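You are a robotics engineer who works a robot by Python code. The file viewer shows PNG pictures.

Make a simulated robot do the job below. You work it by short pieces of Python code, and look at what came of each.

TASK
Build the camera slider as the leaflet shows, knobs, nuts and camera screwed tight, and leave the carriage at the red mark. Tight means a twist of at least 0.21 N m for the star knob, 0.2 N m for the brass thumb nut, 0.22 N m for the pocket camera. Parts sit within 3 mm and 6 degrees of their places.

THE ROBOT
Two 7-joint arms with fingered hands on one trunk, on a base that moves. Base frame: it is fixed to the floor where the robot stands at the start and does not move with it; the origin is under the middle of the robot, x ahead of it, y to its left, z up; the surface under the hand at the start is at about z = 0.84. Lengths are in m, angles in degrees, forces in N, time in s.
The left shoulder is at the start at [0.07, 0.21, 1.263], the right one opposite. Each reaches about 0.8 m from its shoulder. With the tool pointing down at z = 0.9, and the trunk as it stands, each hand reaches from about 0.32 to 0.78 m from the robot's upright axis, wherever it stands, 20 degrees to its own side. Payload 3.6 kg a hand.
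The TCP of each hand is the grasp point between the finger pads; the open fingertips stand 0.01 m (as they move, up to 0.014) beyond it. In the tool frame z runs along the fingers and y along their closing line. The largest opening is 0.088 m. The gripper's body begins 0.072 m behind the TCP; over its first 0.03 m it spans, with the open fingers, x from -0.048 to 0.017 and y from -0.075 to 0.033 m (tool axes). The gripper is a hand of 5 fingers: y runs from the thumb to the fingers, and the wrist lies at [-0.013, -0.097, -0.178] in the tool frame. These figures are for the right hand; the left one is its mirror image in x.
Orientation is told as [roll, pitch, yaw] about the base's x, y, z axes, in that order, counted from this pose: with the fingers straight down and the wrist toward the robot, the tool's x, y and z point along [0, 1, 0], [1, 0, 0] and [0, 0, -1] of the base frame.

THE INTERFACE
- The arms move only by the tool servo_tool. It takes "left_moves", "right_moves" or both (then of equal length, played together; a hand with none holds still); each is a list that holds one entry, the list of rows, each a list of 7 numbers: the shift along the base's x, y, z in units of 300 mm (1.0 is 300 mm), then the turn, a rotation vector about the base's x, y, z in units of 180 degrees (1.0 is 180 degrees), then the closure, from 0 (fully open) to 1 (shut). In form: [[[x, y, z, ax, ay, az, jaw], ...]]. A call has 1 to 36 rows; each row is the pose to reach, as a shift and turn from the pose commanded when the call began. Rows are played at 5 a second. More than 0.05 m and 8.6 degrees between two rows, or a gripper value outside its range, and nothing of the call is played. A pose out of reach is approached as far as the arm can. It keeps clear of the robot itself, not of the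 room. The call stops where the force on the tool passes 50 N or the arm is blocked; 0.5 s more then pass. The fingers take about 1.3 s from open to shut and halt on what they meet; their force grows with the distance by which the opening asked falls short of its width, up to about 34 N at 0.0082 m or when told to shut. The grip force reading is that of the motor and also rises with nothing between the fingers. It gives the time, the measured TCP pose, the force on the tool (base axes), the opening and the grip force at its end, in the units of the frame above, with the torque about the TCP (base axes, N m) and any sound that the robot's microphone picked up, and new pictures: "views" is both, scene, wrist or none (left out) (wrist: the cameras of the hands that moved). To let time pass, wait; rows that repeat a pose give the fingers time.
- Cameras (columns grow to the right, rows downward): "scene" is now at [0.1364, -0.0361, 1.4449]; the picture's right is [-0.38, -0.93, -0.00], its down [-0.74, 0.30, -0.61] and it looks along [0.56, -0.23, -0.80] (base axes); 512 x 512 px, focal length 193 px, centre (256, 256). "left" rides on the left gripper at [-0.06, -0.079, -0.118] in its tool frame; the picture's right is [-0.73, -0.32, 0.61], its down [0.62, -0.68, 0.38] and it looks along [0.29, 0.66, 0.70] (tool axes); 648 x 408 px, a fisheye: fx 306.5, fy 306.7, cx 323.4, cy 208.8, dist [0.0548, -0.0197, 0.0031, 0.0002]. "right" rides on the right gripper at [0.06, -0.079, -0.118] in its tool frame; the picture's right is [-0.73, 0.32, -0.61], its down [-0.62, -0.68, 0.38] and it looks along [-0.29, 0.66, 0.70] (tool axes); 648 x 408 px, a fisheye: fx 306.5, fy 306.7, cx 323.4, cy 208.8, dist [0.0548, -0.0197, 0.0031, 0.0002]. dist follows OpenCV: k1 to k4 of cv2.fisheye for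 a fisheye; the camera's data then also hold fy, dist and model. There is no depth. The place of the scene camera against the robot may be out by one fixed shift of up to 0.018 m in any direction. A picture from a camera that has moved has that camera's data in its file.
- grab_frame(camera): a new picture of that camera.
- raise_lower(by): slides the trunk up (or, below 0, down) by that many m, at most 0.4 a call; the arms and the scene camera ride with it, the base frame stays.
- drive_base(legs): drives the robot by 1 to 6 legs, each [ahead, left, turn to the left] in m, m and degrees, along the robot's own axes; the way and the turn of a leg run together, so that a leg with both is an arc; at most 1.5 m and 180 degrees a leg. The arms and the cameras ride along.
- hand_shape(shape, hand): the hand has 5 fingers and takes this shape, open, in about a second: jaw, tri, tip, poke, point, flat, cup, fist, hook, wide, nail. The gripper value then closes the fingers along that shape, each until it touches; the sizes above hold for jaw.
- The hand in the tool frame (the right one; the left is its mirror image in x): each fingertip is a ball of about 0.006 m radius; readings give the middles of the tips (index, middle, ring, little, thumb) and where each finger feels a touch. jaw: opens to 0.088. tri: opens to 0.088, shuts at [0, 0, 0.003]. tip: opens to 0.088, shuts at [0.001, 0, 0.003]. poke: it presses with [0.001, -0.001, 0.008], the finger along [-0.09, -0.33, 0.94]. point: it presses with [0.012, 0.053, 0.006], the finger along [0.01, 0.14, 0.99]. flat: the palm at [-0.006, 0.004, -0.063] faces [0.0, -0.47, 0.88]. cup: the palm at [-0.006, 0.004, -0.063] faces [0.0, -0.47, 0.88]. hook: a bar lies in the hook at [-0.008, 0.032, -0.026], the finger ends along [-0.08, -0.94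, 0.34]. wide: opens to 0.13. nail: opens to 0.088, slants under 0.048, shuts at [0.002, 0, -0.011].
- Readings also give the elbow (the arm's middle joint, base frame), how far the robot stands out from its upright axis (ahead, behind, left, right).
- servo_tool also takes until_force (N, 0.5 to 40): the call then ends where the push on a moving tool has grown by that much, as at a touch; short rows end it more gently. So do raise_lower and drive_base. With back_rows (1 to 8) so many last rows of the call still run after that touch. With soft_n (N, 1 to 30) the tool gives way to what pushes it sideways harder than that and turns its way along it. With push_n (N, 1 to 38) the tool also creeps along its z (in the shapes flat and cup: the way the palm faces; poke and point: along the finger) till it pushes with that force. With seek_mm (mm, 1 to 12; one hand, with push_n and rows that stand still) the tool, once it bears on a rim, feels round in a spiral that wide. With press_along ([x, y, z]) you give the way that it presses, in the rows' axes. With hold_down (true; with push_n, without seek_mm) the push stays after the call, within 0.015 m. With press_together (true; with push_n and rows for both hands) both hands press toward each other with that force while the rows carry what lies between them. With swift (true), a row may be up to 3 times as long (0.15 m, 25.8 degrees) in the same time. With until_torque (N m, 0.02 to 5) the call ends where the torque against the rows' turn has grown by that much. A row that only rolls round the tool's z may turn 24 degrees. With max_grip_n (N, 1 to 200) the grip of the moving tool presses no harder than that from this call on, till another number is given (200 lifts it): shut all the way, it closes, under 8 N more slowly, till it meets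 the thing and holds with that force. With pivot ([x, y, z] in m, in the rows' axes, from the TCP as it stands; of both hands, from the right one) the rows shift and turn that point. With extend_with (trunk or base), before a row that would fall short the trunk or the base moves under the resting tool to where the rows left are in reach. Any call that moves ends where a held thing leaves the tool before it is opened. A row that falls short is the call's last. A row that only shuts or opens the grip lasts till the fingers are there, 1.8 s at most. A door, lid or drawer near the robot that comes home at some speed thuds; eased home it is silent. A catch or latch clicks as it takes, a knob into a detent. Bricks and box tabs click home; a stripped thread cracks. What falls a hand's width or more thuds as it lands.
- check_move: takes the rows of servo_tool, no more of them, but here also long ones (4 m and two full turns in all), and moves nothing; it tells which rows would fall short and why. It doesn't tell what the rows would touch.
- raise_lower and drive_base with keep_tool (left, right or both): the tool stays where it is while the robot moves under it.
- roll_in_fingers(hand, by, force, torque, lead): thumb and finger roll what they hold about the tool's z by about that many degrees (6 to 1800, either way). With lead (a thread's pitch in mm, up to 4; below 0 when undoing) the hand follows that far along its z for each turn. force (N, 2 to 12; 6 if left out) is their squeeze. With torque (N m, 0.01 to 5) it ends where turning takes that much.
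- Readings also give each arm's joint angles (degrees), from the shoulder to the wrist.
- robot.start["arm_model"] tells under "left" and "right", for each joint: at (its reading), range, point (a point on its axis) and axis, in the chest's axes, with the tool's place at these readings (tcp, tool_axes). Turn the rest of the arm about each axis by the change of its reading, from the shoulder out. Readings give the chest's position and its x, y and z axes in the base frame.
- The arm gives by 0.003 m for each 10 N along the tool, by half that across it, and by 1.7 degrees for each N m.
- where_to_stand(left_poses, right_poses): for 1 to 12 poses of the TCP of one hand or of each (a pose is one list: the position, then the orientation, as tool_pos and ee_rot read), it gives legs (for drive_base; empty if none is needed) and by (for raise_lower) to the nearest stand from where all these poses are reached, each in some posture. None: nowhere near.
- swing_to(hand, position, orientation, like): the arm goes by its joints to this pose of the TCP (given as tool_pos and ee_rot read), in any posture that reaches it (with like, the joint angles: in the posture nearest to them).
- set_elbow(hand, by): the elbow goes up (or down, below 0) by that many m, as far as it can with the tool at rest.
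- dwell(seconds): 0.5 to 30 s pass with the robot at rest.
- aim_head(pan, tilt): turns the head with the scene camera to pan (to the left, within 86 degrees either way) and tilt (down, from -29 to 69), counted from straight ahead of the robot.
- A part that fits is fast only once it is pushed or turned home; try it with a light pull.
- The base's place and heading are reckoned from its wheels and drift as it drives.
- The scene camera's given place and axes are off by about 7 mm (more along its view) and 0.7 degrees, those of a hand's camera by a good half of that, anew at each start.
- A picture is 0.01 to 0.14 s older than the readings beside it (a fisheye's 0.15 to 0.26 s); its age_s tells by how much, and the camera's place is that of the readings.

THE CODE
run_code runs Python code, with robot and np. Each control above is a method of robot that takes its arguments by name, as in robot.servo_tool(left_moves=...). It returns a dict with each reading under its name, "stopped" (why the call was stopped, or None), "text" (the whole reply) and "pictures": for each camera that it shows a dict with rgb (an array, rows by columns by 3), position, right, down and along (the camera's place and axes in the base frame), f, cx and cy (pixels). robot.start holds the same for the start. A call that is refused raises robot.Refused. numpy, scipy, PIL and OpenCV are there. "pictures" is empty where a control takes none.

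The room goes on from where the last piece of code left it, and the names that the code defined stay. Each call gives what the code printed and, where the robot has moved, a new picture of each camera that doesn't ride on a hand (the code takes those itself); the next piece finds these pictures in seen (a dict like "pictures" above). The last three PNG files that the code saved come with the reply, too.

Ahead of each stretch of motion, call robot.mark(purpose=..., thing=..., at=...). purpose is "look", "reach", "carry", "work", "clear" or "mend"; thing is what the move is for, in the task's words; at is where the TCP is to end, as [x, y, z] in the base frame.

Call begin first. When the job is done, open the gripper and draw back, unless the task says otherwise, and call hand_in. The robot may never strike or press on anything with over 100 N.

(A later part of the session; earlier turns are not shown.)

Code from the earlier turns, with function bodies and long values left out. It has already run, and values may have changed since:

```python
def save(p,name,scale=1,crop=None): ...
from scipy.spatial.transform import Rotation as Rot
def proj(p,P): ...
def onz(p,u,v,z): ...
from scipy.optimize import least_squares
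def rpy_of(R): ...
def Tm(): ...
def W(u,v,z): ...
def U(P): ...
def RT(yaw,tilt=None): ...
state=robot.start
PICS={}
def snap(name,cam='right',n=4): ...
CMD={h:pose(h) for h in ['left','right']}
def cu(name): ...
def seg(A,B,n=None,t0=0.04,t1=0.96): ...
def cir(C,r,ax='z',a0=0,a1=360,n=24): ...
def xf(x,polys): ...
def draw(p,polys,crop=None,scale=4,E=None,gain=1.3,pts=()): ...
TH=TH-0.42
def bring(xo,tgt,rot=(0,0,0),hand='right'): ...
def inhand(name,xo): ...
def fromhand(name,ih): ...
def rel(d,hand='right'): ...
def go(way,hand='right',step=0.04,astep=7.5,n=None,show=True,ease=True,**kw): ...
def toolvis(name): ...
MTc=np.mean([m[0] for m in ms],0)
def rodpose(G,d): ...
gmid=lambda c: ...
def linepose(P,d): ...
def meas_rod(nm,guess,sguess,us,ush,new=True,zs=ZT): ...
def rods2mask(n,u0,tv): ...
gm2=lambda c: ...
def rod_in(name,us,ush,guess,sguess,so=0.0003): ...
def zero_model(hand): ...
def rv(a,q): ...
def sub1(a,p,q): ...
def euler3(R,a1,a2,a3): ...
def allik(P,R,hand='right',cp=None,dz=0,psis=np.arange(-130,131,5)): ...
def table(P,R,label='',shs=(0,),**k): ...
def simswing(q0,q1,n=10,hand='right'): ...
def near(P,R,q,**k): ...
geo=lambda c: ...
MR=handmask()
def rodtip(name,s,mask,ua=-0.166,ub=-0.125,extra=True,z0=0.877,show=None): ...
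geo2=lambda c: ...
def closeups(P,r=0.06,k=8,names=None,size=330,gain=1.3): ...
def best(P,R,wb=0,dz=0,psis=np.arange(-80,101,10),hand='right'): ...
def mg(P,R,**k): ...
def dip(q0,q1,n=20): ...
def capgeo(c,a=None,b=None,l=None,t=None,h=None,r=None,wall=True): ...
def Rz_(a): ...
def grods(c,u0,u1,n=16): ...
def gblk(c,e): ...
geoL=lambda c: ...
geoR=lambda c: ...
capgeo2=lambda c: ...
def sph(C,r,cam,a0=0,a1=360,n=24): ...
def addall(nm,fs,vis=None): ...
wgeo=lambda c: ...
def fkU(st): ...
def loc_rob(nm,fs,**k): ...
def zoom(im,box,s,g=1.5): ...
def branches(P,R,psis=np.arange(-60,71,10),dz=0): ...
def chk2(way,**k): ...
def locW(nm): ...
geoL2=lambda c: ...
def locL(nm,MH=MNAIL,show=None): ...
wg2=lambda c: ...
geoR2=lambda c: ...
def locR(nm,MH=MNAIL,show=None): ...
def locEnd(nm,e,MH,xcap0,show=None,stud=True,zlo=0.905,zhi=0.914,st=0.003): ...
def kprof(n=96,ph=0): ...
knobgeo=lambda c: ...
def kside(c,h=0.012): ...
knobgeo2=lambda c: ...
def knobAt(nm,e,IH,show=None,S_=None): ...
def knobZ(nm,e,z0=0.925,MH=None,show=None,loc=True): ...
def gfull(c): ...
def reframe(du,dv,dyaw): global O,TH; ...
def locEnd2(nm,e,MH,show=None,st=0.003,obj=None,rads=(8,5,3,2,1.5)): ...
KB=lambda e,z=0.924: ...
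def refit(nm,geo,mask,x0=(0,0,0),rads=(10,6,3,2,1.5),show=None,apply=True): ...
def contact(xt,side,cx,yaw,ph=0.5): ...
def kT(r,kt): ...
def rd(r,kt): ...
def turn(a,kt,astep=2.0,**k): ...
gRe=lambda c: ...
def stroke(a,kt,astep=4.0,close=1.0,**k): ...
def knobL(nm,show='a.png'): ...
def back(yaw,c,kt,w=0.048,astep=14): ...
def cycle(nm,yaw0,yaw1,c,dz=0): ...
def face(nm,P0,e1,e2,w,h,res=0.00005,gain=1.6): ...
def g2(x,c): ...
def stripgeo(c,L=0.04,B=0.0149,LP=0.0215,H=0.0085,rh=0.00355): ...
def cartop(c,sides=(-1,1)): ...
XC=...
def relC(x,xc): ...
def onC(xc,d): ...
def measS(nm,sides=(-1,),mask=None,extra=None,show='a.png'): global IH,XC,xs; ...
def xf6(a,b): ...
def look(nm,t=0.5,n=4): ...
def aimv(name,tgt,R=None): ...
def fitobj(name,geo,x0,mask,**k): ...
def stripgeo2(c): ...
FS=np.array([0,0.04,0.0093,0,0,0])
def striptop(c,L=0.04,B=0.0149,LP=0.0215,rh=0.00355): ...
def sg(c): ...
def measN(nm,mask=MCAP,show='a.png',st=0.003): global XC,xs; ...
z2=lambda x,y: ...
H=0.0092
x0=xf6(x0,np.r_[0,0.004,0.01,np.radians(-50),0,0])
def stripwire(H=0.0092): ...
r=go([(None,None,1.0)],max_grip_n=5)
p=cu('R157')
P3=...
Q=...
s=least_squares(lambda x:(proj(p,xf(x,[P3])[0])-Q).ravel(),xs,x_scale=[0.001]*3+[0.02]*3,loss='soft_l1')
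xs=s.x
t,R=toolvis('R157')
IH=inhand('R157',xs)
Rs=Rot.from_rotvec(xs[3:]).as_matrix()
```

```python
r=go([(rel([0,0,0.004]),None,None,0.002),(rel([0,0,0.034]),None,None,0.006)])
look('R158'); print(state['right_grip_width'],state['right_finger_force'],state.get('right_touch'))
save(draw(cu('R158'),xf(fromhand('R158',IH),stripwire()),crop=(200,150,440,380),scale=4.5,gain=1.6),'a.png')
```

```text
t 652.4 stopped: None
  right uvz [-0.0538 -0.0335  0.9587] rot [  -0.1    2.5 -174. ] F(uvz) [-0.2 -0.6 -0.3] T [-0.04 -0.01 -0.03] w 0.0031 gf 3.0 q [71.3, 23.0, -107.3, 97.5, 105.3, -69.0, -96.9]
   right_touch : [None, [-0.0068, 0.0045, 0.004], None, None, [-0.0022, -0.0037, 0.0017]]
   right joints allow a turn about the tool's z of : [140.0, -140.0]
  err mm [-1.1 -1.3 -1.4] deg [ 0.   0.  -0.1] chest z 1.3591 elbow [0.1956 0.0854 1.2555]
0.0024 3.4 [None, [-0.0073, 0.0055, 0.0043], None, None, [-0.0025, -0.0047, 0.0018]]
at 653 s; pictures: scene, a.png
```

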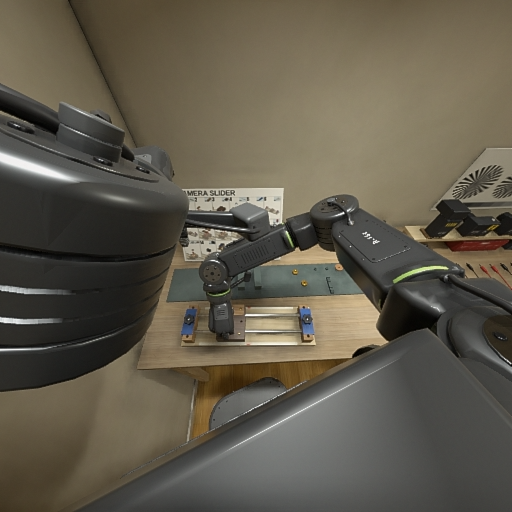

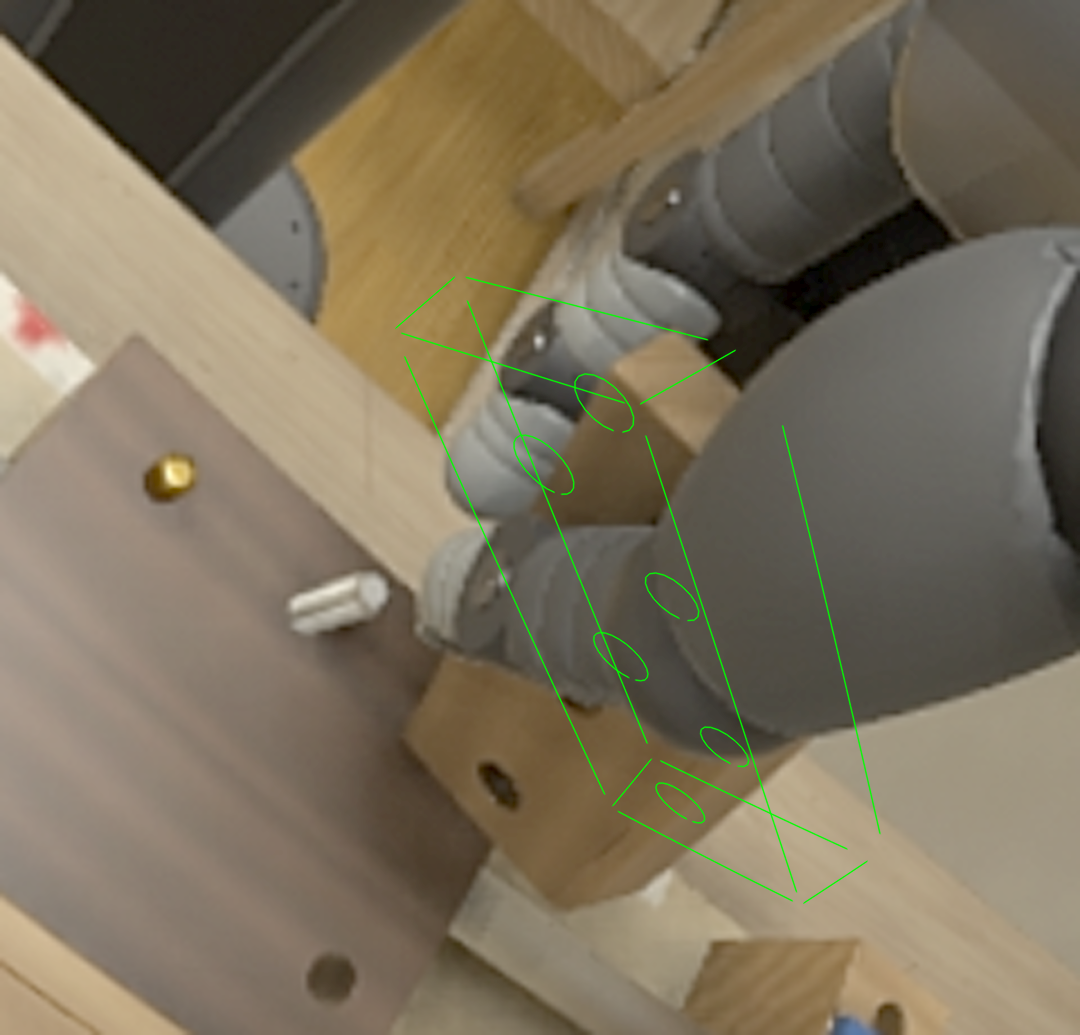

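```python
p=cu('R158')
P3=np.array([(-0.04,0.0149,0),(-0.04,0.0149,-H),(0.04,0.0149,-H),(0.04,-0.015,-H),(0.028,0,-H),(0.04,-0.019,0)])
Q=np.array([z2(672,332),z2(612,365),z2(403,742),z2(563,910),z2(498,786),z2(652,875)])
x0=xf6(fromhand('R158',IH),np.r_[0,0,0,0,0,np.radians(50)])
s=least_squares(lambda x:(proj(p,xf(x,[P3])[0])-Q).ravel(),x0,x_scale=[0.001]*3+[0.02]*3,loss='soft_l1'); xs=s.x; print(s.fun.round(1))
t,R=toolvis('R158'); IH=inhand('R158',xs)
save(draw(p,xf(xs,stripwire()),crop=(200,150,440,380),scale=4.5,gain=1.6),'a.png')
def secs(xs,t,R):
    for x_ in(-0.04,0,0.04):
        sec=np.array([(x_,0.0149,0),(x_,0.0149,-H),(x_,-0.015,-H),(x_,-0.0215,0)]); print(x_,((xf(xs,[sec])[0]-t)@R*1000).round(1).tolist(),'z',(xf(xs,[sec])[0][:,2]*1000).round(1))
    Rs=Rot.from_rotvec(xs[3:]).as_matrix(); print('strip axes in tool\n',R.T@Rs)
    for tp in state['right_fingertips']: print(' tip in strip',(Rs.T@(t+R@np.array(tp)-xs[:3])*1000).round(1))
secs(xs,t,R)
```

```text
[-0.  -1.5 -0.1  0.9 -0.1 -0.2  0.3 -1.4  2.3  0.5 -4.9  1.1]
-0.04 [[9.8, 5.9, -29.8], [13.6, -2.5, -29.2], [-10.9, -14.7, -41.0], [-20.1, -9.0, -44.2]] z [ 988.1  987.8 1000.3 1003.2]
0 [[-5.6, 1.3, 6.9], [-1.8, -7.0, 7.5], [-26.4, -19.2, -4.4], [-35.6, -13.6, -7.6]] z [951.7 951.5 963.9 966.8]
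0.04 [[-21.1, -3.2, 43.5], [-17.2, -11.5, 44.1], [-41.8, -23.8, 32.2], [-51.0, -18.1, 29.1]] z [915.3 915.1 927.5 930.4]
strip axes in tool
 [[-0.3853  0.8218 -0.4198]
 [-0.1134  0.4093  0.9053]
 [ 0.9158  0.3965 -0.0645]]
 tip in strip [-9.1 22.9 -1.1]
 tip in strip [-1.6 13.8  7.9]
 tip in strip [-0.7 -2.8  9.3]
 tip in strip [ -3.8 -15.2  15.1]
 tip in strip [ -3.8  14.8 -10.5]
at 653 s; pictures: a.png
```

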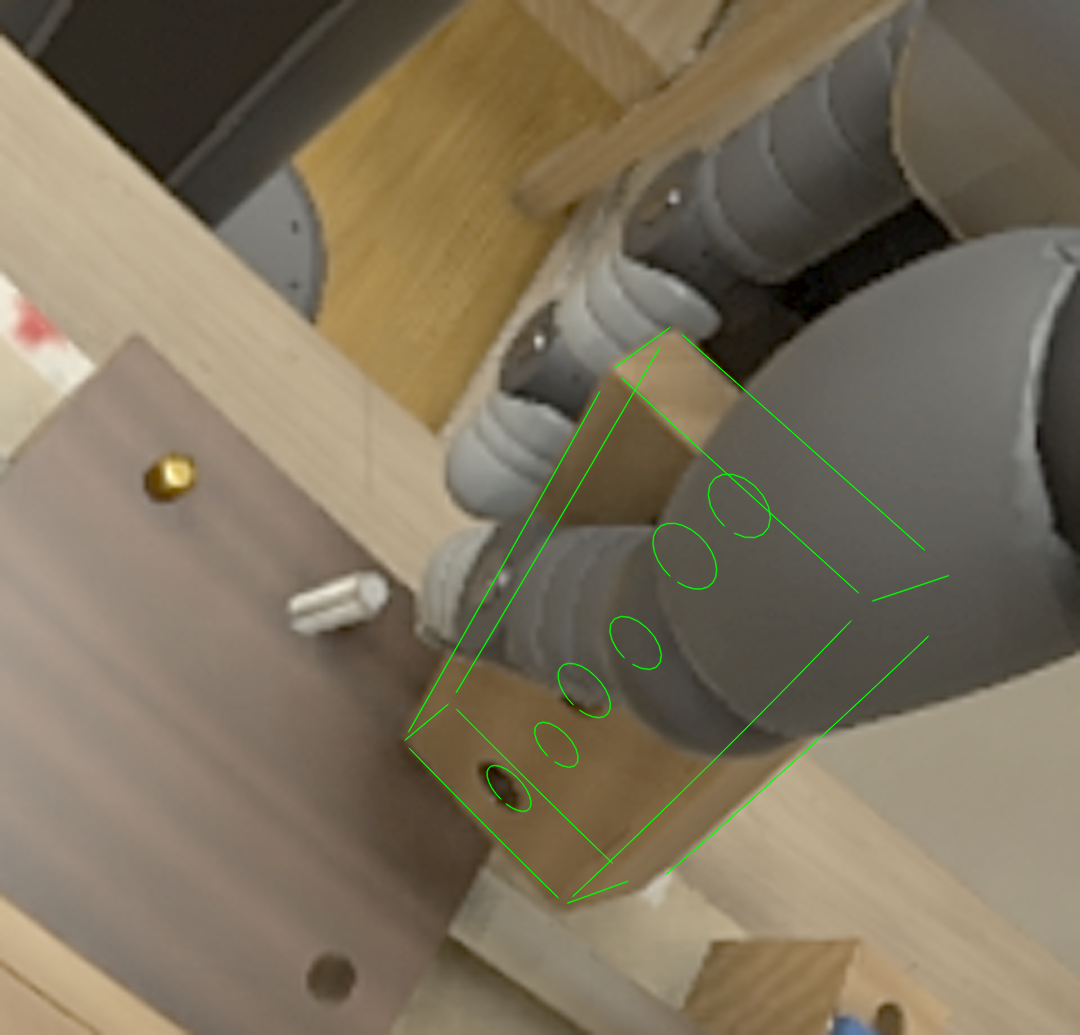

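```python
R0=CMD['right'][1]; ax=np.array([np.cos(np.radians(105)),np.sin(np.radians(105)),0])
Rm=Rz_(-56)@R0
for th in(25,35):
    Rt_=Rot.from_rotvec(Tm()@ax*np.radians(th)).as_matrix()@Rm; table(W(0.10,0.15,0.87),Rt_,'tilt %d'%th)
Rt_=Rot.from_rotvec(Tm()@ax*np.radians(32)).as_matrix()@Rm
way=[(rel([0.003,0.008,0.012]),None,None,0.008),(W(0.01,0.06,0.975),Rz_(-25)@R0,None,0.025),(W(0.08,0.125,0.955),Rm,None,0.025),(W(0.105,0.145,0.90),Rt_,None,0.02)]
r=chk2(way+[(W(0.10,0.13,0.86),Rt_,None)],astep=6)
def predS(pos,R,IHs):
    t,Rv=toolvis('R158'); Ru=Tm().T@R; loc=[(xf(xs,[g])[0]-t)@Rv for g in stripwire()]; P=np.concatenate(loc)@Ru.T+U(pos); return P[P[:,2].argmin()]
for w in way: print(predS(w[0],w[1] if w[1] is not None else R0,IH))
print('camera',U(way[-1][0]+Rt_@MTc))
```

```text
tilt 25
   sh0 N psi -15..20 best 15 mg 12 [  51.   43.  -95.   50.  152.  -69. -141.] [0.31 0.04 1.2 ]
   sh0 F psi -15..55 best 40 mg 14 [  63.   39. -126.   50.   -1.   67.   28.] [0.29 0.06 1.23]
tilt 35
21 every row is in reach
[-0.0684 -0.013   0.9286]
[-0.0022  0.078   0.9315]
[0.0788 0.1468 0.9115]
[0.0809 0.1606 0.8607]
camera [0.2443 0.159  0.9511]
at 653 s; pictures: scene
```

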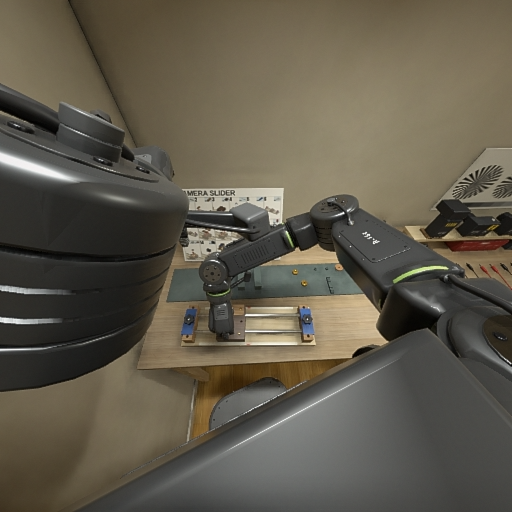

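```python
for y in(115,100,85):
    fd=y-115; ax=np.array([np.cos(np.radians(fd+90)),np.sin(np.radians(fd+90)),0]); Rm=Rz_(y-186)@R0
    Rt_=Rot.from_rotvec(Tm()@ax*np.radians(33)).as_matrix()@Rm; table(W(0.105,0.155,0.87),Rt_,'yaw %d'%y); print(predS(W(0.105,0.155,0.89),Rt_,IH),'camera',U(W(0.105,0.155,0.86)+Rt_@MTc))
```

```text
yaw 115
   sh0 N psi -40..5 best -5 mg 15 [  33.   46.  -67.   53.  147.  -66. -138.] [ 0.35 -0.01  1.17]
   sh0 N psi 45..55 best 50 mg 7 [  64.   41. -139.   53. -152.  -65. -165.] [0.3  0.06 1.23]
   sh0 F psi -40..55 best 25 mg 19 [  52.   47. -107.   53.    1.   62.   27.] [0.33 0.03 1.21]
[0.0851 0.1763 0.8511] camera [0.2441 0.1324 0.9087]
yaw 100
   sh0 N psi -70..0 best -20 mg 27 [  14.   47.  -42.   67.  137.  -53. -127.] [ 0.38 -0.06  1.15]
   sh0 N psi 30..40 best 30 mg 6 [  55.   52. -116.   67. -158.  -47. -163.] [0.36 0.03 1.23]
   sh0 F psi -70..50 best 15 mg 36 [ 42.  54. -93.  67.   2.  45.  28.] [0.37 0.   1.21]
[0.0913 0.1808 0.8511] camera [0.2335 0.0972 0.9087]
yaw 85
   sh0 N psi -95..-10 best -35 mg 40 [  -2.   41.  -21.   78.  122.  -41. -115.] [ 0.38 -0.12  1.12]
   sh0 N psi 15..15 best 15 mg 5 [  38.   59.  -92.   78. -156.  -31. -167.] [ 0.4  -0.01  1.21]
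   sh0 F psi -95..45 best 0 mg 52 [ 21.  57. -66.  78.  -3.  29.  32.] [ 0.4  -0.04  1.19]
[0.0984 0.1835 0.8511] camera [0.2142 0.0659 0.9087]
at 653 s; pictures: none, as the robot has not moved
```

```python
y=105; fd=y-115; ax=np.array([np.cos(np.radians(fd+90)),np.sin(np.radians(fd+90)),0]); Rm=Rz_(y-186)@R0
tl=lambda a:Rot.from_rotvec(Tm()@ax*np.radians(a)).as_matrix()
Rt_=tl(33)@Rm
way=[(rel([0.003,0.008,0.012]),None,None,0.008),(W(0.01,0.06,0.975),Rz_(-35)@R0,None,0.025),(W(0.085,0.135,0.95),tl(8)@Rm,None,0.025),(W(0.105,0.16,0.897),Rt_,None,0.02)]
chk2(way,astep=7)
robot.mark(purpose='mend',thing='wooden strip (near)',at=[float(x) for x in way[-1][0]])
r=go(way,astep=7); look('R159'); print(state['right_grip_width'],state['right_finger_force'],state.get('right_touch'))
save(draw(cu('R159'),xf(fromhand('R159',IH),stripwire()),crop=(120,100,480,408),scale=3,gain=1.4),'a.png')
```

```text
18 every row is in reach
t 658.2 stopped: None
  right uvz [0.1039 0.159  0.8959] rot [-15.  -27.3 108.5] F(uvz) [-0.6  0.3  0.5] T [-0.02  0.    0.01] w 0.002 gf 5.3 q [26.8, 54.1, -61.6, 69.9, 150.1, -51.8, -131.5]
   right_touch : [None, [-0.0058, 0.0046, 0.0035], None, None, [-0.0016, -0.0023, 0.0014]]
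   right joints allow a turn about the tool's z of : [110.0, -100.0]
  err mm [-1.1 -1.  -1.1] deg [-0.17  0.11  0.13] chest z 1.3587 elbow [ 0.3884 -0.0258  1.1836]
0.0021 5.1 [None, [-0.0067, 0.0048, 0.0028], None, None, [-0.0004, -0.0037, 0.0024]]
at 659 s; pictures: scene, a.png
```

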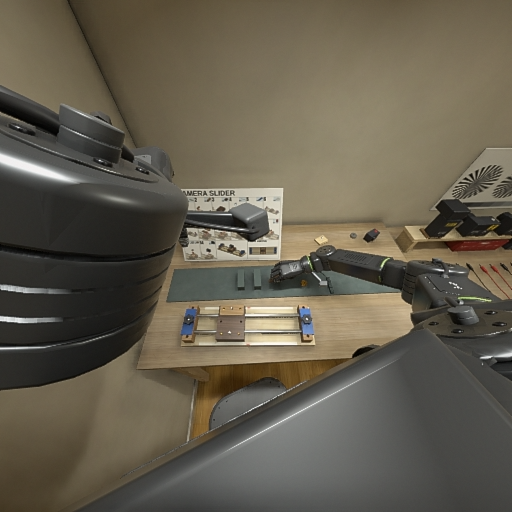

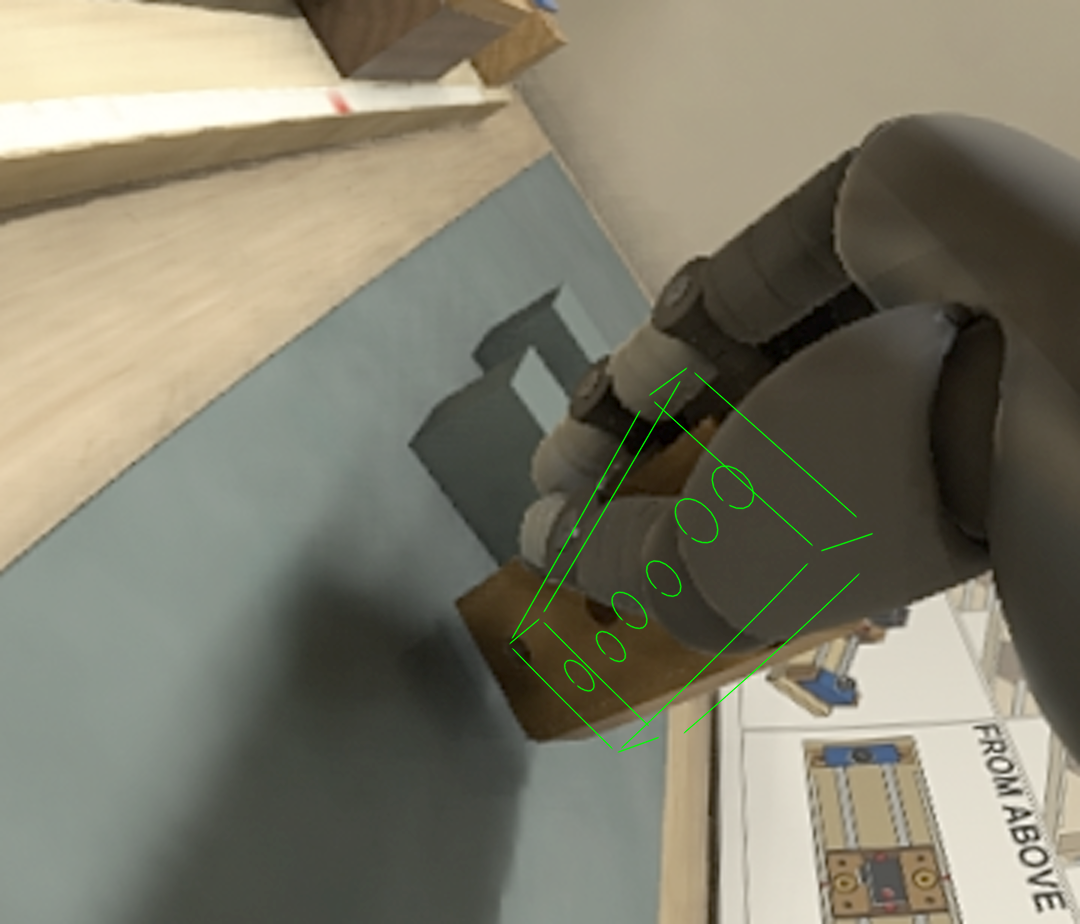

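```python
p=cu('R159'); z3=lambda x,y:(120+(x+0.5)/3-0.5,100+(y+0.5)/3-0.5)
P3=np.array([(0.04,0.0149,-H),(0.04,-0.015,-H),(0.028,0,-H),(0,0,-H),(-0.04,-0.019,0),(-0.04,0.0149,-H)])
Q=np.array([z3(455,602),z3(533,742),z3(516,648),z3(600,610),z3(884,634),z3(712,420)])
x0=xf6(fromhand('R159',IH),np.r_[0,0,0,0,0,np.radians(20)]); t,R=toolvis('R159')
def res(x):
    Rs=Rot.from_rotvec(x[3:]).as_matrix(); m=Rs.T@(t+R@np.array([-0.0035,0.0005,0.0025])-x[:3])
    return np.r_[(proj(p,xf(x,[P3])[0])-Q).ravel(),(m[2]+H/2)/0.001]
s=least_squares(res,x0,x_scale=[0.001]*3+[0.02]*3,loss='soft_l1'); xs=s.x; print(s.fun.round(1)); IH=inhand('R159',xs)
save(draw(p,xf(xs,stripwire()),crop=(220,200,440,380),scale=5,gain=2),'a.png'); secs(xs,t,R)
print('axes uvz\n',Rot.from_rotvec(xs[3:]).as_matrix()); print(xf(xs,[np.array([(0.04,0.0149,-H),(0.04,-0.015,-H),(-0.04,0.0149,-H)])]),t)
```

```text
[ 0.6 -1.2 -2.3 -0.6  1.1  2.4  0.3  1.6 -0.7 -1.1  0.3  0.1  6.2]
-0.04 [[2.4, 1.3, -37.8], [8.1, -6.0, -37.4], [-15.1, -24.4, -41.5], [-25.8, -21.2, -42.8]] z [929.3 924.4 924.8 929.9]
0 [[-2.8, -1.0, 1.8], [2.9, -8.2, 2.2], [-20.3, -26.6, -1.9], [-31.0, -23.4, -3.2]] z [895.5 890.6 891.  896. ]
0.04 [[-8.0, -3.2, 41.4], [-2.3, -10.5, 41.8], [-25.5, -28.9, 37.7], [-36.2, -25.7, 36.4]] z [861.7 856.8 857.2 862.2]
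strip axes in tool
 [[-0.1301  0.7755 -0.6177]
 [-0.0561  0.6163  0.7855]
 [ 0.9899  0.1369 -0.0367]]
 tip in strip [-0.6 23.6 -0.7]
 tip in strip [ 1.5 15.8 11.4]
 tip in strip [ 0.5  2.4 16.1]
 tip in strip [-7.2 -9.4 23.7]
 tip in strip [ 0.2 14.3 -7.3]
axes uvz
 [[-0.4747 -0.4377 -0.7636]
 [ 0.2452 -0.899   0.3629]
 [-0.8453 -0.0149  0.5341]]
[array([[0.0917, 0.167 , 0.8568],
       [0.1047, 0.1939, 0.8572],
       [0.1296, 0.1474, 0.9244]])] [0.1042 0.1574 0.8969]
at 659 s; pictures: a.png
```

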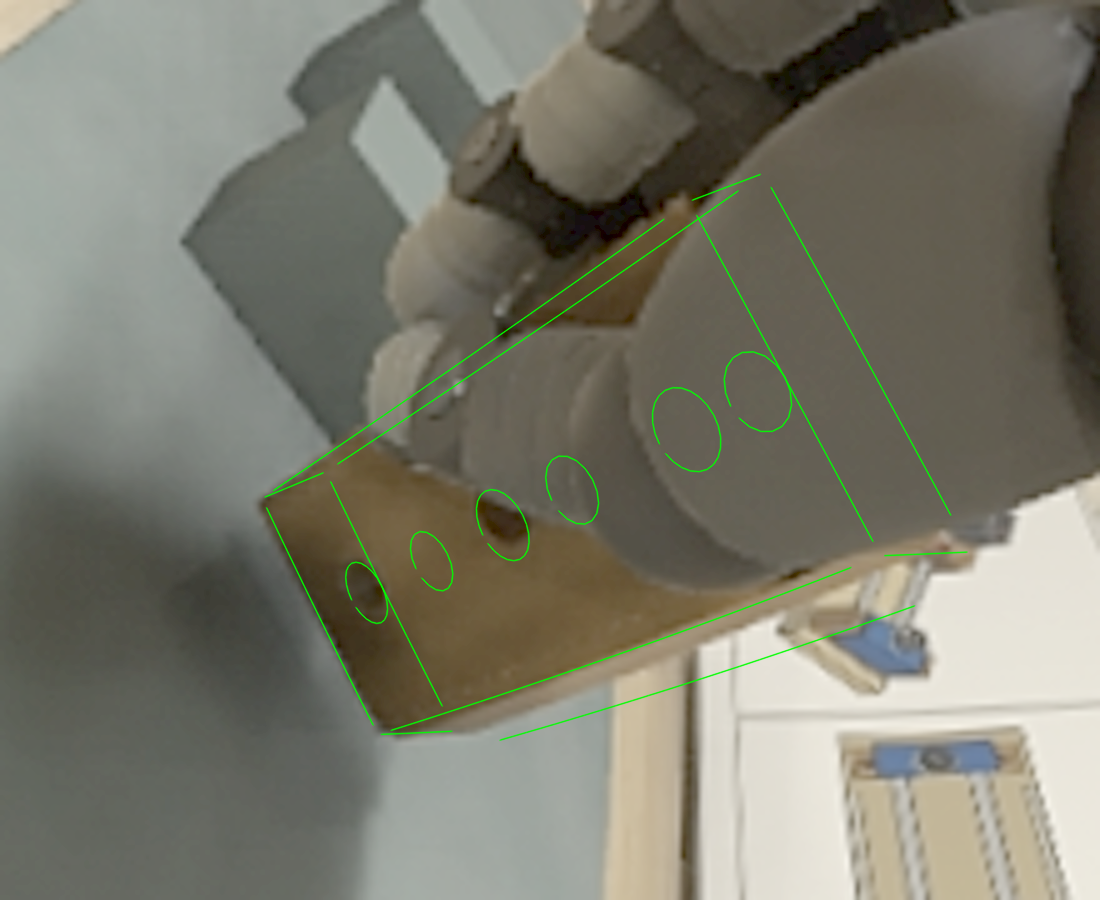

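```python
r=go([(rel([0,0,-0.0115]),None,None,0.003)],until_force=1.6)
d=np.array([0.89,-0.46,0])
r=go([(rel(d*0.006),None,0.7),(rel(d*0.018),None,0.3),(rel(d*0.032+[0,0,0.001]),None,0.05),(rel(d*0.05+[0,0,0.003]),None,0.0,0.008)],ease=False)
look('R160')
save(zoom(PICS['R160']['rgb'],(0,0,648,408),1.7,1.5),'a.png')
```

```text
t 660.1 stopped: stopped in row 4 (right hand): the force on the tool changed by as much as was asked; the commanded pose now lies on the row's line, as far along as the tool got
  right uvz [0.1055 0.1612 0.8889] rot [-15.  -27.3 108.5] F(uvz) [-0.3  0.2 -0.9] T [-0.02  0.   -0.02] w 0.0005 gf 4.9 q [23.8, 51.7, -55.8, 67.6, 145.4, -54.0, -130.2]
   right_touch : [None, [-0.0082, 0.005, 0.0037], None, None, [-0.0014, -0.0034, 0.0034]]
   right joints allow a turn about the tool's z of : [110.0, -100.0]
   stopped in row 4 (right hand) : the force on the tool changed by as much as was asked; the commanded pose now lies on the row's line, as far along as the tool got
  (CMD reset to measured)
  err mm [0.5 1.2 3.4] deg [-0.17  0.11  0.13] chest z 1.3586 elbow [ 0.3812 -0.0315  1.1747]
t 661.9 stopped: None
  right uvz [0.1497 0.1348 0.8913] rot [-15.  -27.3 108.5] F(uvz) [-0.2 -0.5  0.4] T [0.02 0.03 0.  ] w 0.0735 gf 0.1 q [13.6, 56.6, -46.9, 72.3, 144.7, -56.4, -132.0]
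   right joints allow a turn about the tool's z of : [110.0, -100.0]
  err mm [-0.2 -3.4 -0.6] deg [0. 0. 0.] chest z 1.3593 elbow [ 0.4108 -0.0567  1.1856]
at 663 s; pictures: scene, a.png
```

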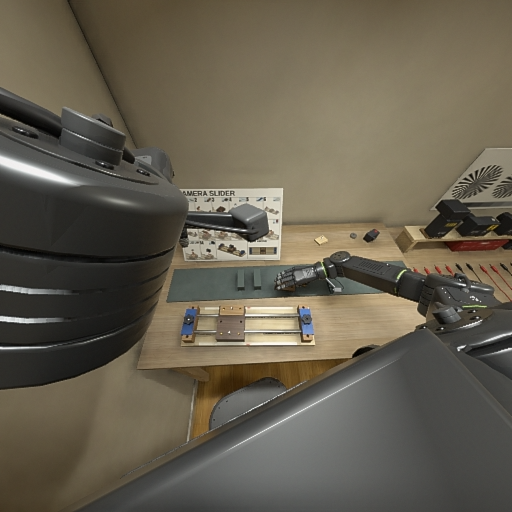

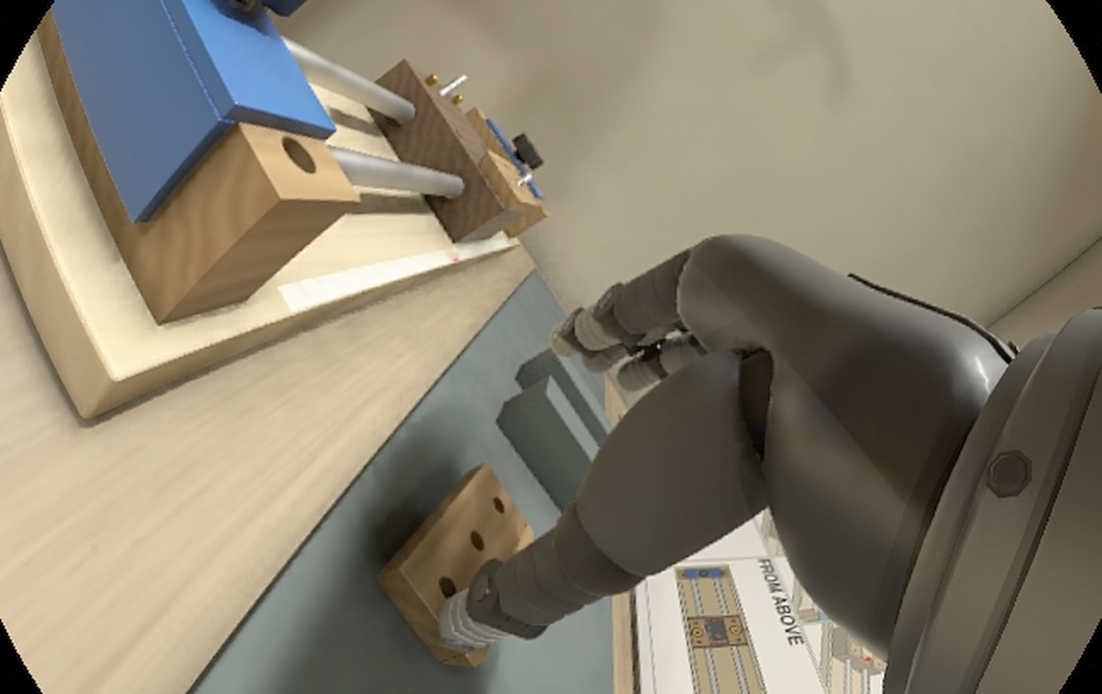

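```python
p=cu('R160'); z4=lambda x,y:((x+0.5)/1.7-0.5,(y+0.5)/1.7-0.5)
hs=[onz(p,*z4(*q),0.855) for q in((499,505),(477,541),(447,588))]; print(hs)
d=hs[0]-hs[2]; x0=np.r_[hs[1],0,0,np.arctan2(d[1],d[0])]
xs=fitobj('R160',stripgeo,x0,MR,sig=[0.004,0.004,0.002,0.01,0.01,0.1],rads=(6,4,3,2,1.5),thr=0.006)
save(np.hstack([draw(p,xf(xs,stripwire()),crop=(200,255,340,408),scale=5,gain=2),draw(p,[np.zeros((2,3))],crop=(200,255,340,408),scale=5,gain=2)]),'a.png')
ys=np.degrees(xs[5]); Rg=RT(ys-90); tg=xs[:3]-(Tm().T@Rg)@np.array([-0.0035,0,0]); print(ys,tg)
```

```text
[array([0.1178, 0.1569, 0.855 ]), array([0.1454, 0.1534, 0.855 ]), array([0.1733, 0.1497, 0.855 ])]
fit n 111 med|e| 0.21 inl 0.92
 obj mm [145.8  153.02 855.11] deg [ -0.18   0.31 172.75] sd [0.43 0.18 0.3 ] [0.28 0.38 0.14]
172.7533209041908 [0.1454 0.1495 0.8551]
at 663 s; pictures: a.png
```

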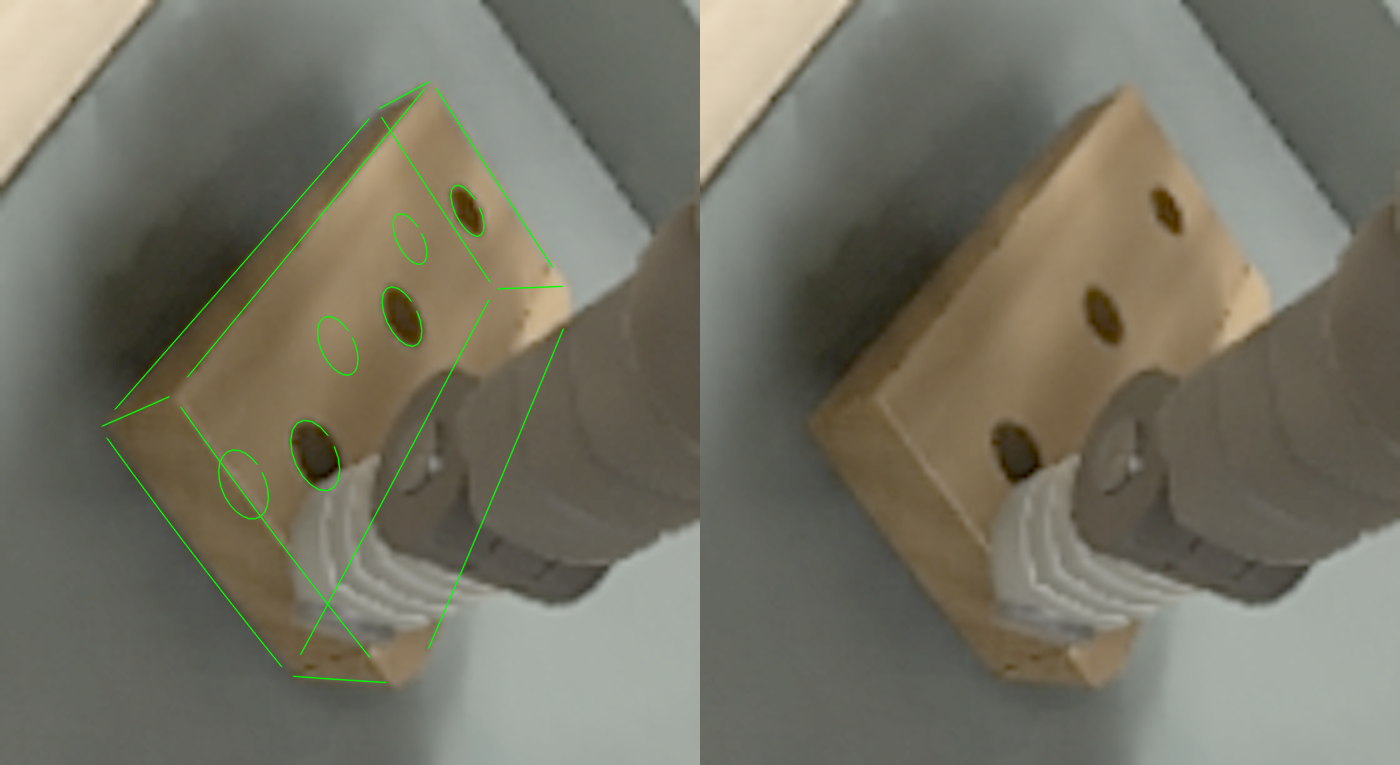

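```python
Rg=Rot.from_rotvec(Tm()@np.radians([0,0.8,0])).as_matrix()@RT(ys-90); tg=xs[:3]-(Tm().T@Rg)@np.array([-0.0025,0.0005,0]); 
robot.mark(purpose='reach',thing='wooden strip (near)',at=[float(x) for x in W(*tg)])
go([(W(tg[0],tg[1],0.892),Rg,0.0),(W(tg[0],tg[1],0.872),Rg,0.0,0.012)]); look('R161')
xs=fitobj('R161',stripgeo,xs,MR,sig=[0.003,0.003,0.003,0.003,0.003,0.05],rads=(6,4,2,1.5),show='a.png',thr=0.008)
t,R=toolvis('R161'); print('strip in tool',R.T@(xs[:3]-t)*1000,state['right_fingertips'])
```

```text
t 664.8 stopped: None
  right uvz [0.1448 0.1487 0.8717] rot [ 0.  -0.7 82.5] F(uvz) [ 0.5 -0.   1.1] T [-0.    0.01 -0.04] w 0.0821 gf 0.1 q [33.8, 62.1, -73.7, 87.9, 104.7, -28.4, -63.0]
   right joints allow a turn about the tool's z of : [10.0, -150.0]
  err mm [-1.2 -1.8 -0.3] deg [ 0.09 -0.11 -0.26] chest z 1.3593 elbow [ 0.4095 -0.0192  1.2253]
fit n 111 med|e| 0.19 inl 0.95
 obj mm [144.41 153.79 856.7 ] deg [ -0.24   0.26 172.64] sd [0.12 0.12 0.26] [0.17 0.17 0.11]
strip in tool [-4.34    0.3438 15.992 ] [[0.005, 0.046, 0.0037], [-0.009, 0.0503, 0.0038], [-0.0227, 0.0512, 0.0002], [-0.0359, 0.0483, -0.0157], [0.0008, -0.0508, 0.0009]]
at 665 s; pictures: scene, a.png
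```

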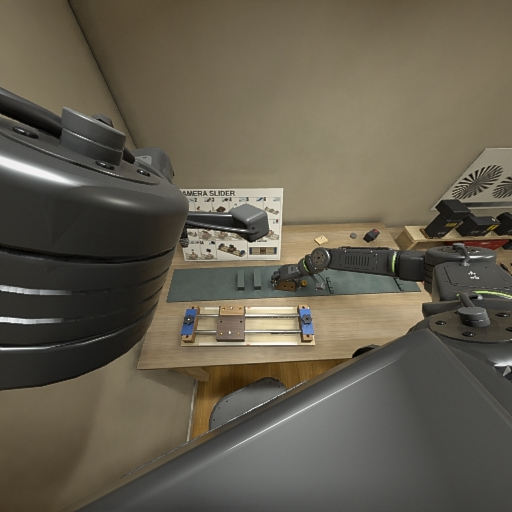

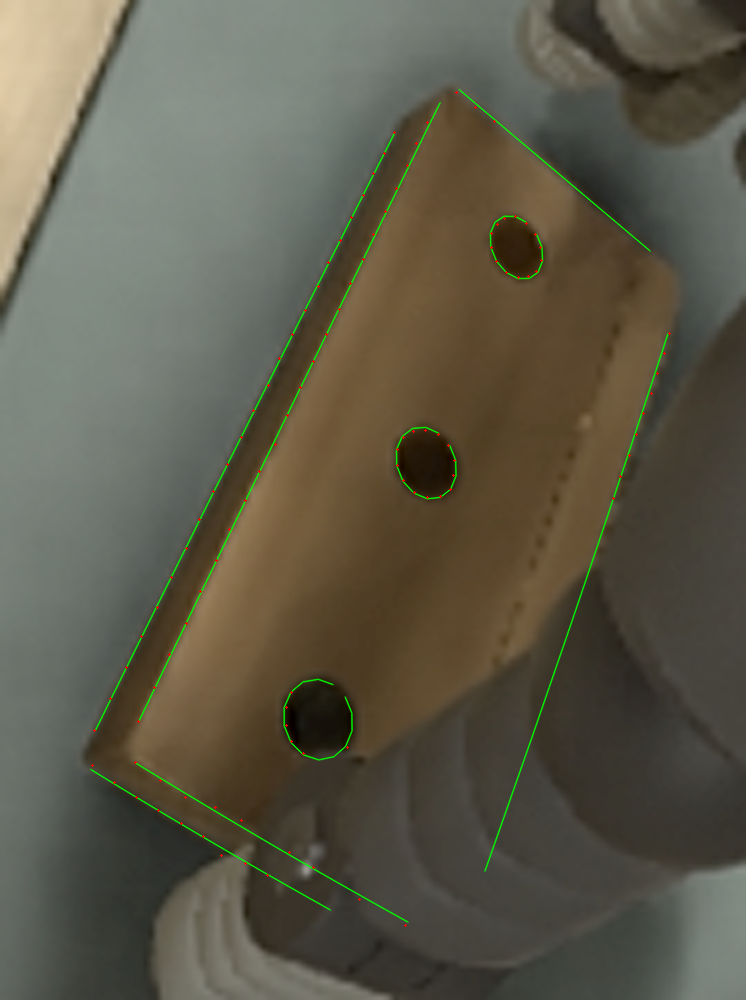

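```python
tg=xs[:3]-R@np.array([-0.0025,-0.002,0.0005]); pos,Rc=aimv('R161',tg); print(U(pos))
go([(pos+[0,0,0.008],Rc,None,0.008)],show=False)
r=go([(pos+[0,0,-0.004],Rc,None,0.002)],until_force=2.0)
look('R162')
xs=fitobj('R162',stripgeo,xs,MR,sig=[0.003,0.003,0.003,0.003,0.003,0.05],rads=(6,4,2,1.5),show='a.png',thr=0.008)
t,R=toolvis('R162'); k=R.T@(xs[:3]-t); print('strip in tool',k*1000,state['right_fingertips'],state.get('right_touch'))
if k[2]<0.0018:
    r=go([(None,None,1.0)],max_grip_n=8); print(r['right_fingertips']); snap('R163')
    xs=fitobj('R163',stripgeo,xs,MR,sig=[0.003,0.003,0.003,0.02,0.02,0.05],rads=(6,4,2,1.5),show='a.png',thr=0.008)
    t,R=toolvis('R163'); print('strip in tool',R.T@(xs[:3]-t)*1000); IH=inhand('R163',xs)
```

```text
[0.1437 0.1526 0.8565]
t 668.2 stopped: stopped in row 6 (right hand): the force on the tool changed by as much as was asked; the commanded pose now lies on the row's line, as far along as the tool got
  right uvz [0.1428 0.1494 0.8547] rot [ 0.1 -0.8 82.6] F(uvz) [ 0.8 -0.6  0.8] T [ 0.02  0.01 -0.02] w 0.0821 gf 0.1 q [34.0, 59.9, -75.2, 84.4, 107.5, -27.4, -66.6]
   right_touch : [None, [-0.0071, 0.053, 0.0093], None, None, None]
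   right joints allow a turn about the tool's z of : [10.0, -150.0]
   stopped in row 6 (right hand) : the force on the tool changed by as much as was asked; the commanded pose now lies on the row's line, as far along as the tool got
  (CMD reset to measured)
  err mm [-0.9 -3.2  2.2] deg [ 0.    0.01 -0.16] chest z 1.3587 elbow [ 0.4013 -0.0157  1.2172]
fit n 77 med|e| 0.16 inl 0.92
 obj mm [145.8  152.81 856.71] deg [ -0.26   0.22 173.72] sd [0.15 0.15 0.31] [0.17 0.17 0.12]
strip in tool [-3.4788 -3.6442 -0.8951] [[0.005, 0.046, 0.0037], [-0.0087, 0.049, 0.0028], [-0.0227, 0.0512, 0.0002], [-0.0359, 0.0483, -0.0157], [0.0008, -0.0508, 0.0009]] [None, [-0.007, 0.0531, 0.0103], None, None, None]
t 669.7 stopped: None
  right uvz [0.143  0.1495 0.855 ] rot [-0.1 -0.7 82.6] F(uvz) [0.9 0.  1.7] T [ 0.04 -0.   -0.02] w 0.0781 gf 8.1 q [34.0, 59.9, -75.3, 84.4, 107.4, -27.4, -66.5]
   left_mean force : [0.0, 0.02, 0.2]
   right_mean force : [-0.03, -0.23, 0.53]
   right_touch : [[0.0048, 0.0397, -0.0004], [-0.0085, 0.0413, 0.0052], [-0.0226, 0.0386, -0.0003], None, [0.0007, -0.0413, -0.0012]]
   right joints allow a turn about the tool's z of : [10.0, -150.0]
  err mm [0.3 0.1 0.3] deg [ 0.19 -0.12 -0.  ] chest z 1.3588 elbow [ 0.4013 -0.0157  1.2172]
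[[0.005, 0.0441, 0.0039], [-0.0092, 0.0445, 0.0027], [-0.0237, 0.0431, -0.0002], [-0.0362, 0.0412, -0.0118], [0.0018, -0.0457, 0.0024]]
fit n 80 med|e| 0.14 inl 0.94
 obj mm [146.66 152.69 856.81] deg [ -0.69  -0.85 172.92] sd [0.17 0.17 0.33] [0.6  0.57 0.2 ]
strip in tool [-3.4954 -4.3131 -0.7419]
at 670 s; pictures: scene, a.png
```

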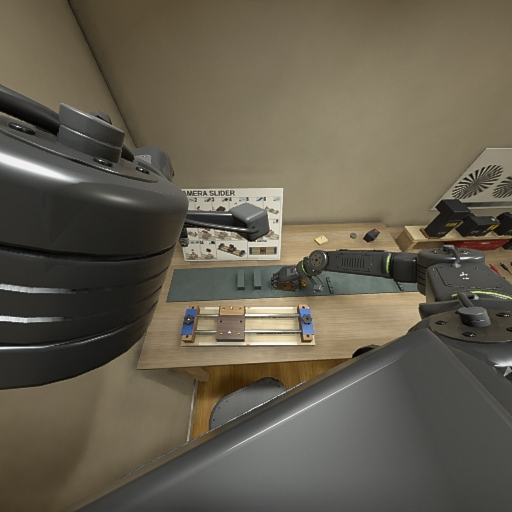

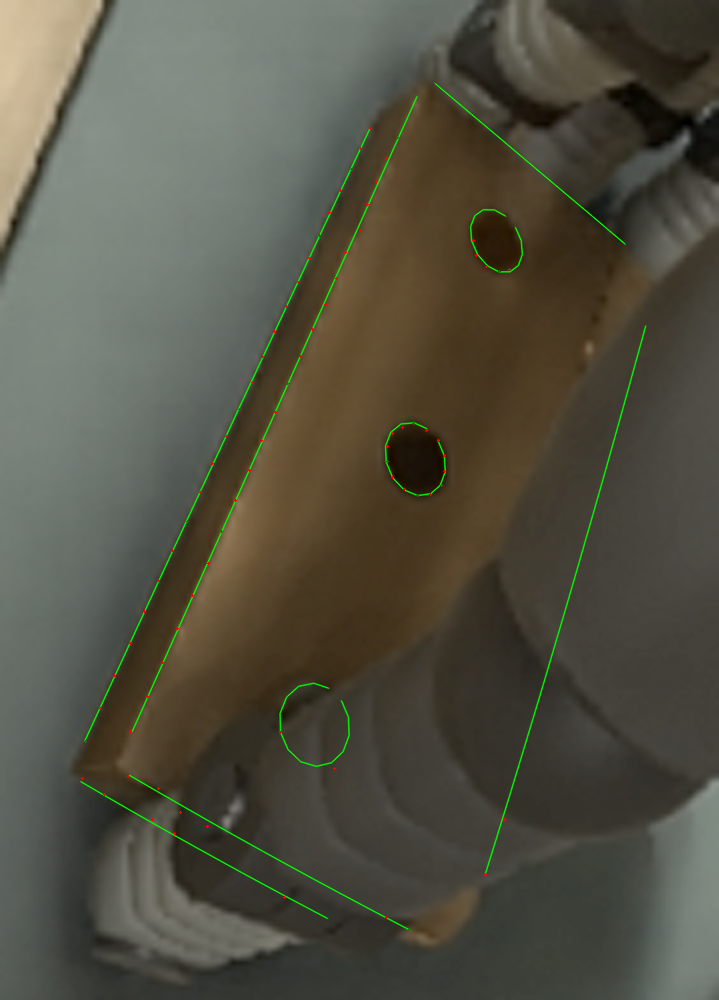

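```python
def holesfit(nm,x0,idx,mask):
    p=cu(nm); Q=[]
    for i in idx:
        P=xf(x0,[np.array([[(-0.028,0,0.028)[i],0,0]])])[0][0]
        x=fitobj(nm,lambda c:[cir((0,0,0),0.00355,n=32)],np.r_[P,0,0,0],mask,sig=[0.002,0.002,1e-5,1e-4,1e-4,1e-4],rads=(3,2,1.5),thr=0.004); Q.append(x[:3])
    return np.array(Q)
import io,contextlib
def quiet(f,*a,**k):
    with contextlib.redirect_stdout(io.StringIO()): return f(*a,**k)
for nm,x0,idx in(('R161',np.r_[0.14441,0.15379,0.8567,0,0,np.radians(172.64)],(0,1,2)),('R162',np.r_[0.1458,0.15281,0.8567,0,0,np.radians(173.7)],(1,2)),('R163',np.r_[0.14666,0.15269,0.8567,0,0,np.radians(172.9)],(1,2)),('R136',np.r_[0.11678,0.22595,0.8561,0,0,np.radians(1.6)],(0,1,2)),('R137',np.r_[0.11757,0.22717,0.8558,0,0,np.radians(1.73)],(0,1,2))):
    Q=quiet(holesfit,nm,x0,idx,MR); d=np.linalg.norm(np.diff(Q,axis=0),axis=1); c=cu(nm)['position']; h=c[2]-x0[2]
    print(nm,(Q*1000).round(2).tolist(),'spacing',(d*1000).round(2),'-> z',round((c[2]-h*0.028/d.mean())*1000,1))
save(np.hstack([draw(cu(n),xf(x,stripwire()),crop=(250,190,370,350),scale=5.5,gain=2.2) for n,x in(('R162',np.r_[0.1458,0.15281,0.8567,0,0,np.radians(173.7)]),('R163',xs))]),'a.png')
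```

```text
R161 [[171.95, 150.39, 856.7], [144.45, 153.83, 856.7], [116.69, 157.27, 856.7]] spacing [27.72 27.97] -> z 856.0
R162 [[145.75, 152.93, 856.7], [118.04, 155.74, 856.7]] spacing [27.86] -> z 856.1
R163 [[146.67, 152.89, 856.7], [118.93, 155.91, 856.7]] spacing [27.9] -> z 856.3
R136 [[88.74, 225.22, 856.1], [116.94, 225.85, 856.1], [144.72, 226.79, 856.1]] spacing [28.2 27.8] -> z 856.1
R137 [[89.58, 226.32, 855.8], [117.62, 227.22, 855.8], [145.56, 228.02, 855.8]] spacing [28.05 27.95] -> z 855.8
at 670 s; pictures: a.png
```

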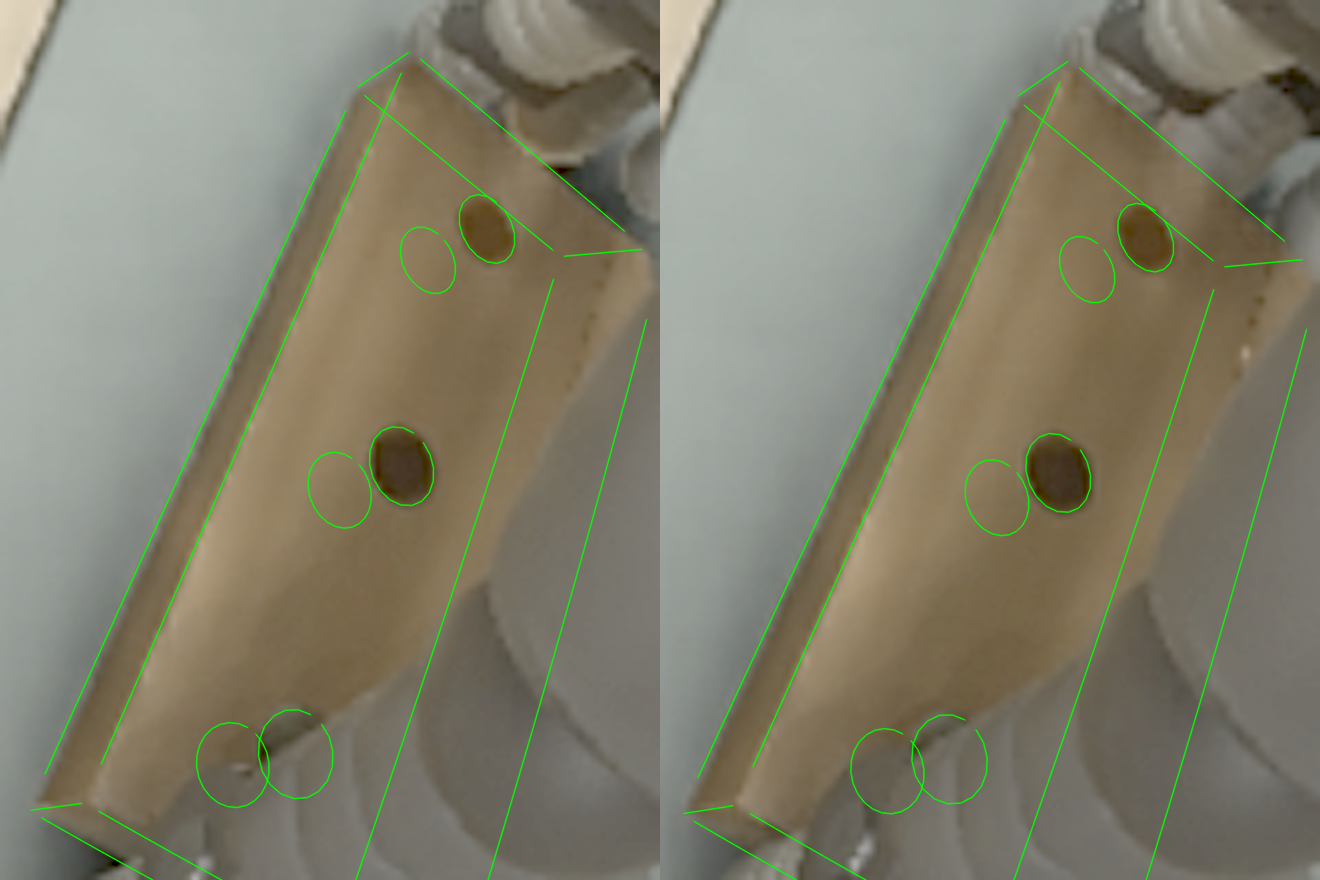

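```python
xs=fitobj('R163',sg,np.r_[0.1463,0.1532,0.85615,0,0,np.radians(173.6)],MR,sig=[0.001,0.001,0.0002,0.002,0.002,0.02],rads=(2,1.5),thr=0.006); IH=inhand('R163',xs)
robot.mark(purpose='carry',thing='wooden strip (near)',at=[float(x) for x in W(-0.054,-0.038,0.908)])
pos,Rc=bring(xs,onC(XC,[0,-0.04,0.040]),rot=(0,0,180+np.degrees(XC[5]))); print(U(pos),rpy_of(Rc)[2]-TH)
go([(rel([0,0,0.012]),None,None,0.006),(rel([-0.02,-0.03,0.075]),None,None,0.03),(pos+Tm()@np.array([0.05,0.01,0.006]),Rc,None),(pos,Rc,None,0.025)])
look('R164',0.6); p=cu('R164'); xs=fromhand('R164',IH)
save(draw(p,xf(xs,stripwire())+xf(XC,cartop(p['position']-XC[:3]))+xf(xf6(XC,FS),striptop(0)),crop=(100,100,460,408),scale=3.2,gain=1.5),'a.png')
```

```text
fit n 53 med|e| 0.21 inl 0.92
 obj mm [146.33 152.94 856.2 ] deg [ -0.01  -0.02 173.09] sd [0.14 0.11 0.18] [0.11 0.11 0.17]
[-0.0573 -0.0406  0.9369] 88.64218021199301
t 673.4 stopped: None
  right uvz [-0.0577 -0.0395  0.9375] rot [ 0.2 -0.6 88.7] F(uvz) [0.  0.4 0.3] T [-0.01  0.01 -0.03] w 0.0765 gf 8.0 q [30.8, 42.3, -76.7, 121.7, 33.0, -50.3, 10.2]
   right_touch : [[0.0048, 0.0389, 0.0001], [-0.0089, 0.0401, 0.0032], [-0.0226, 0.0395, 0.0012], None, [-0.0021, -0.0394, 0.0]]
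   right joints allow a turn about the tool's z of : [80.0, -230.0]
  err mm [-0.4  1.1  0.6] deg [-0.09 -0.2   0.05] chest z 1.3581 elbow [ 0.3319 -0.0157  1.1522]
at 674 s; pictures: scene, a.png
```

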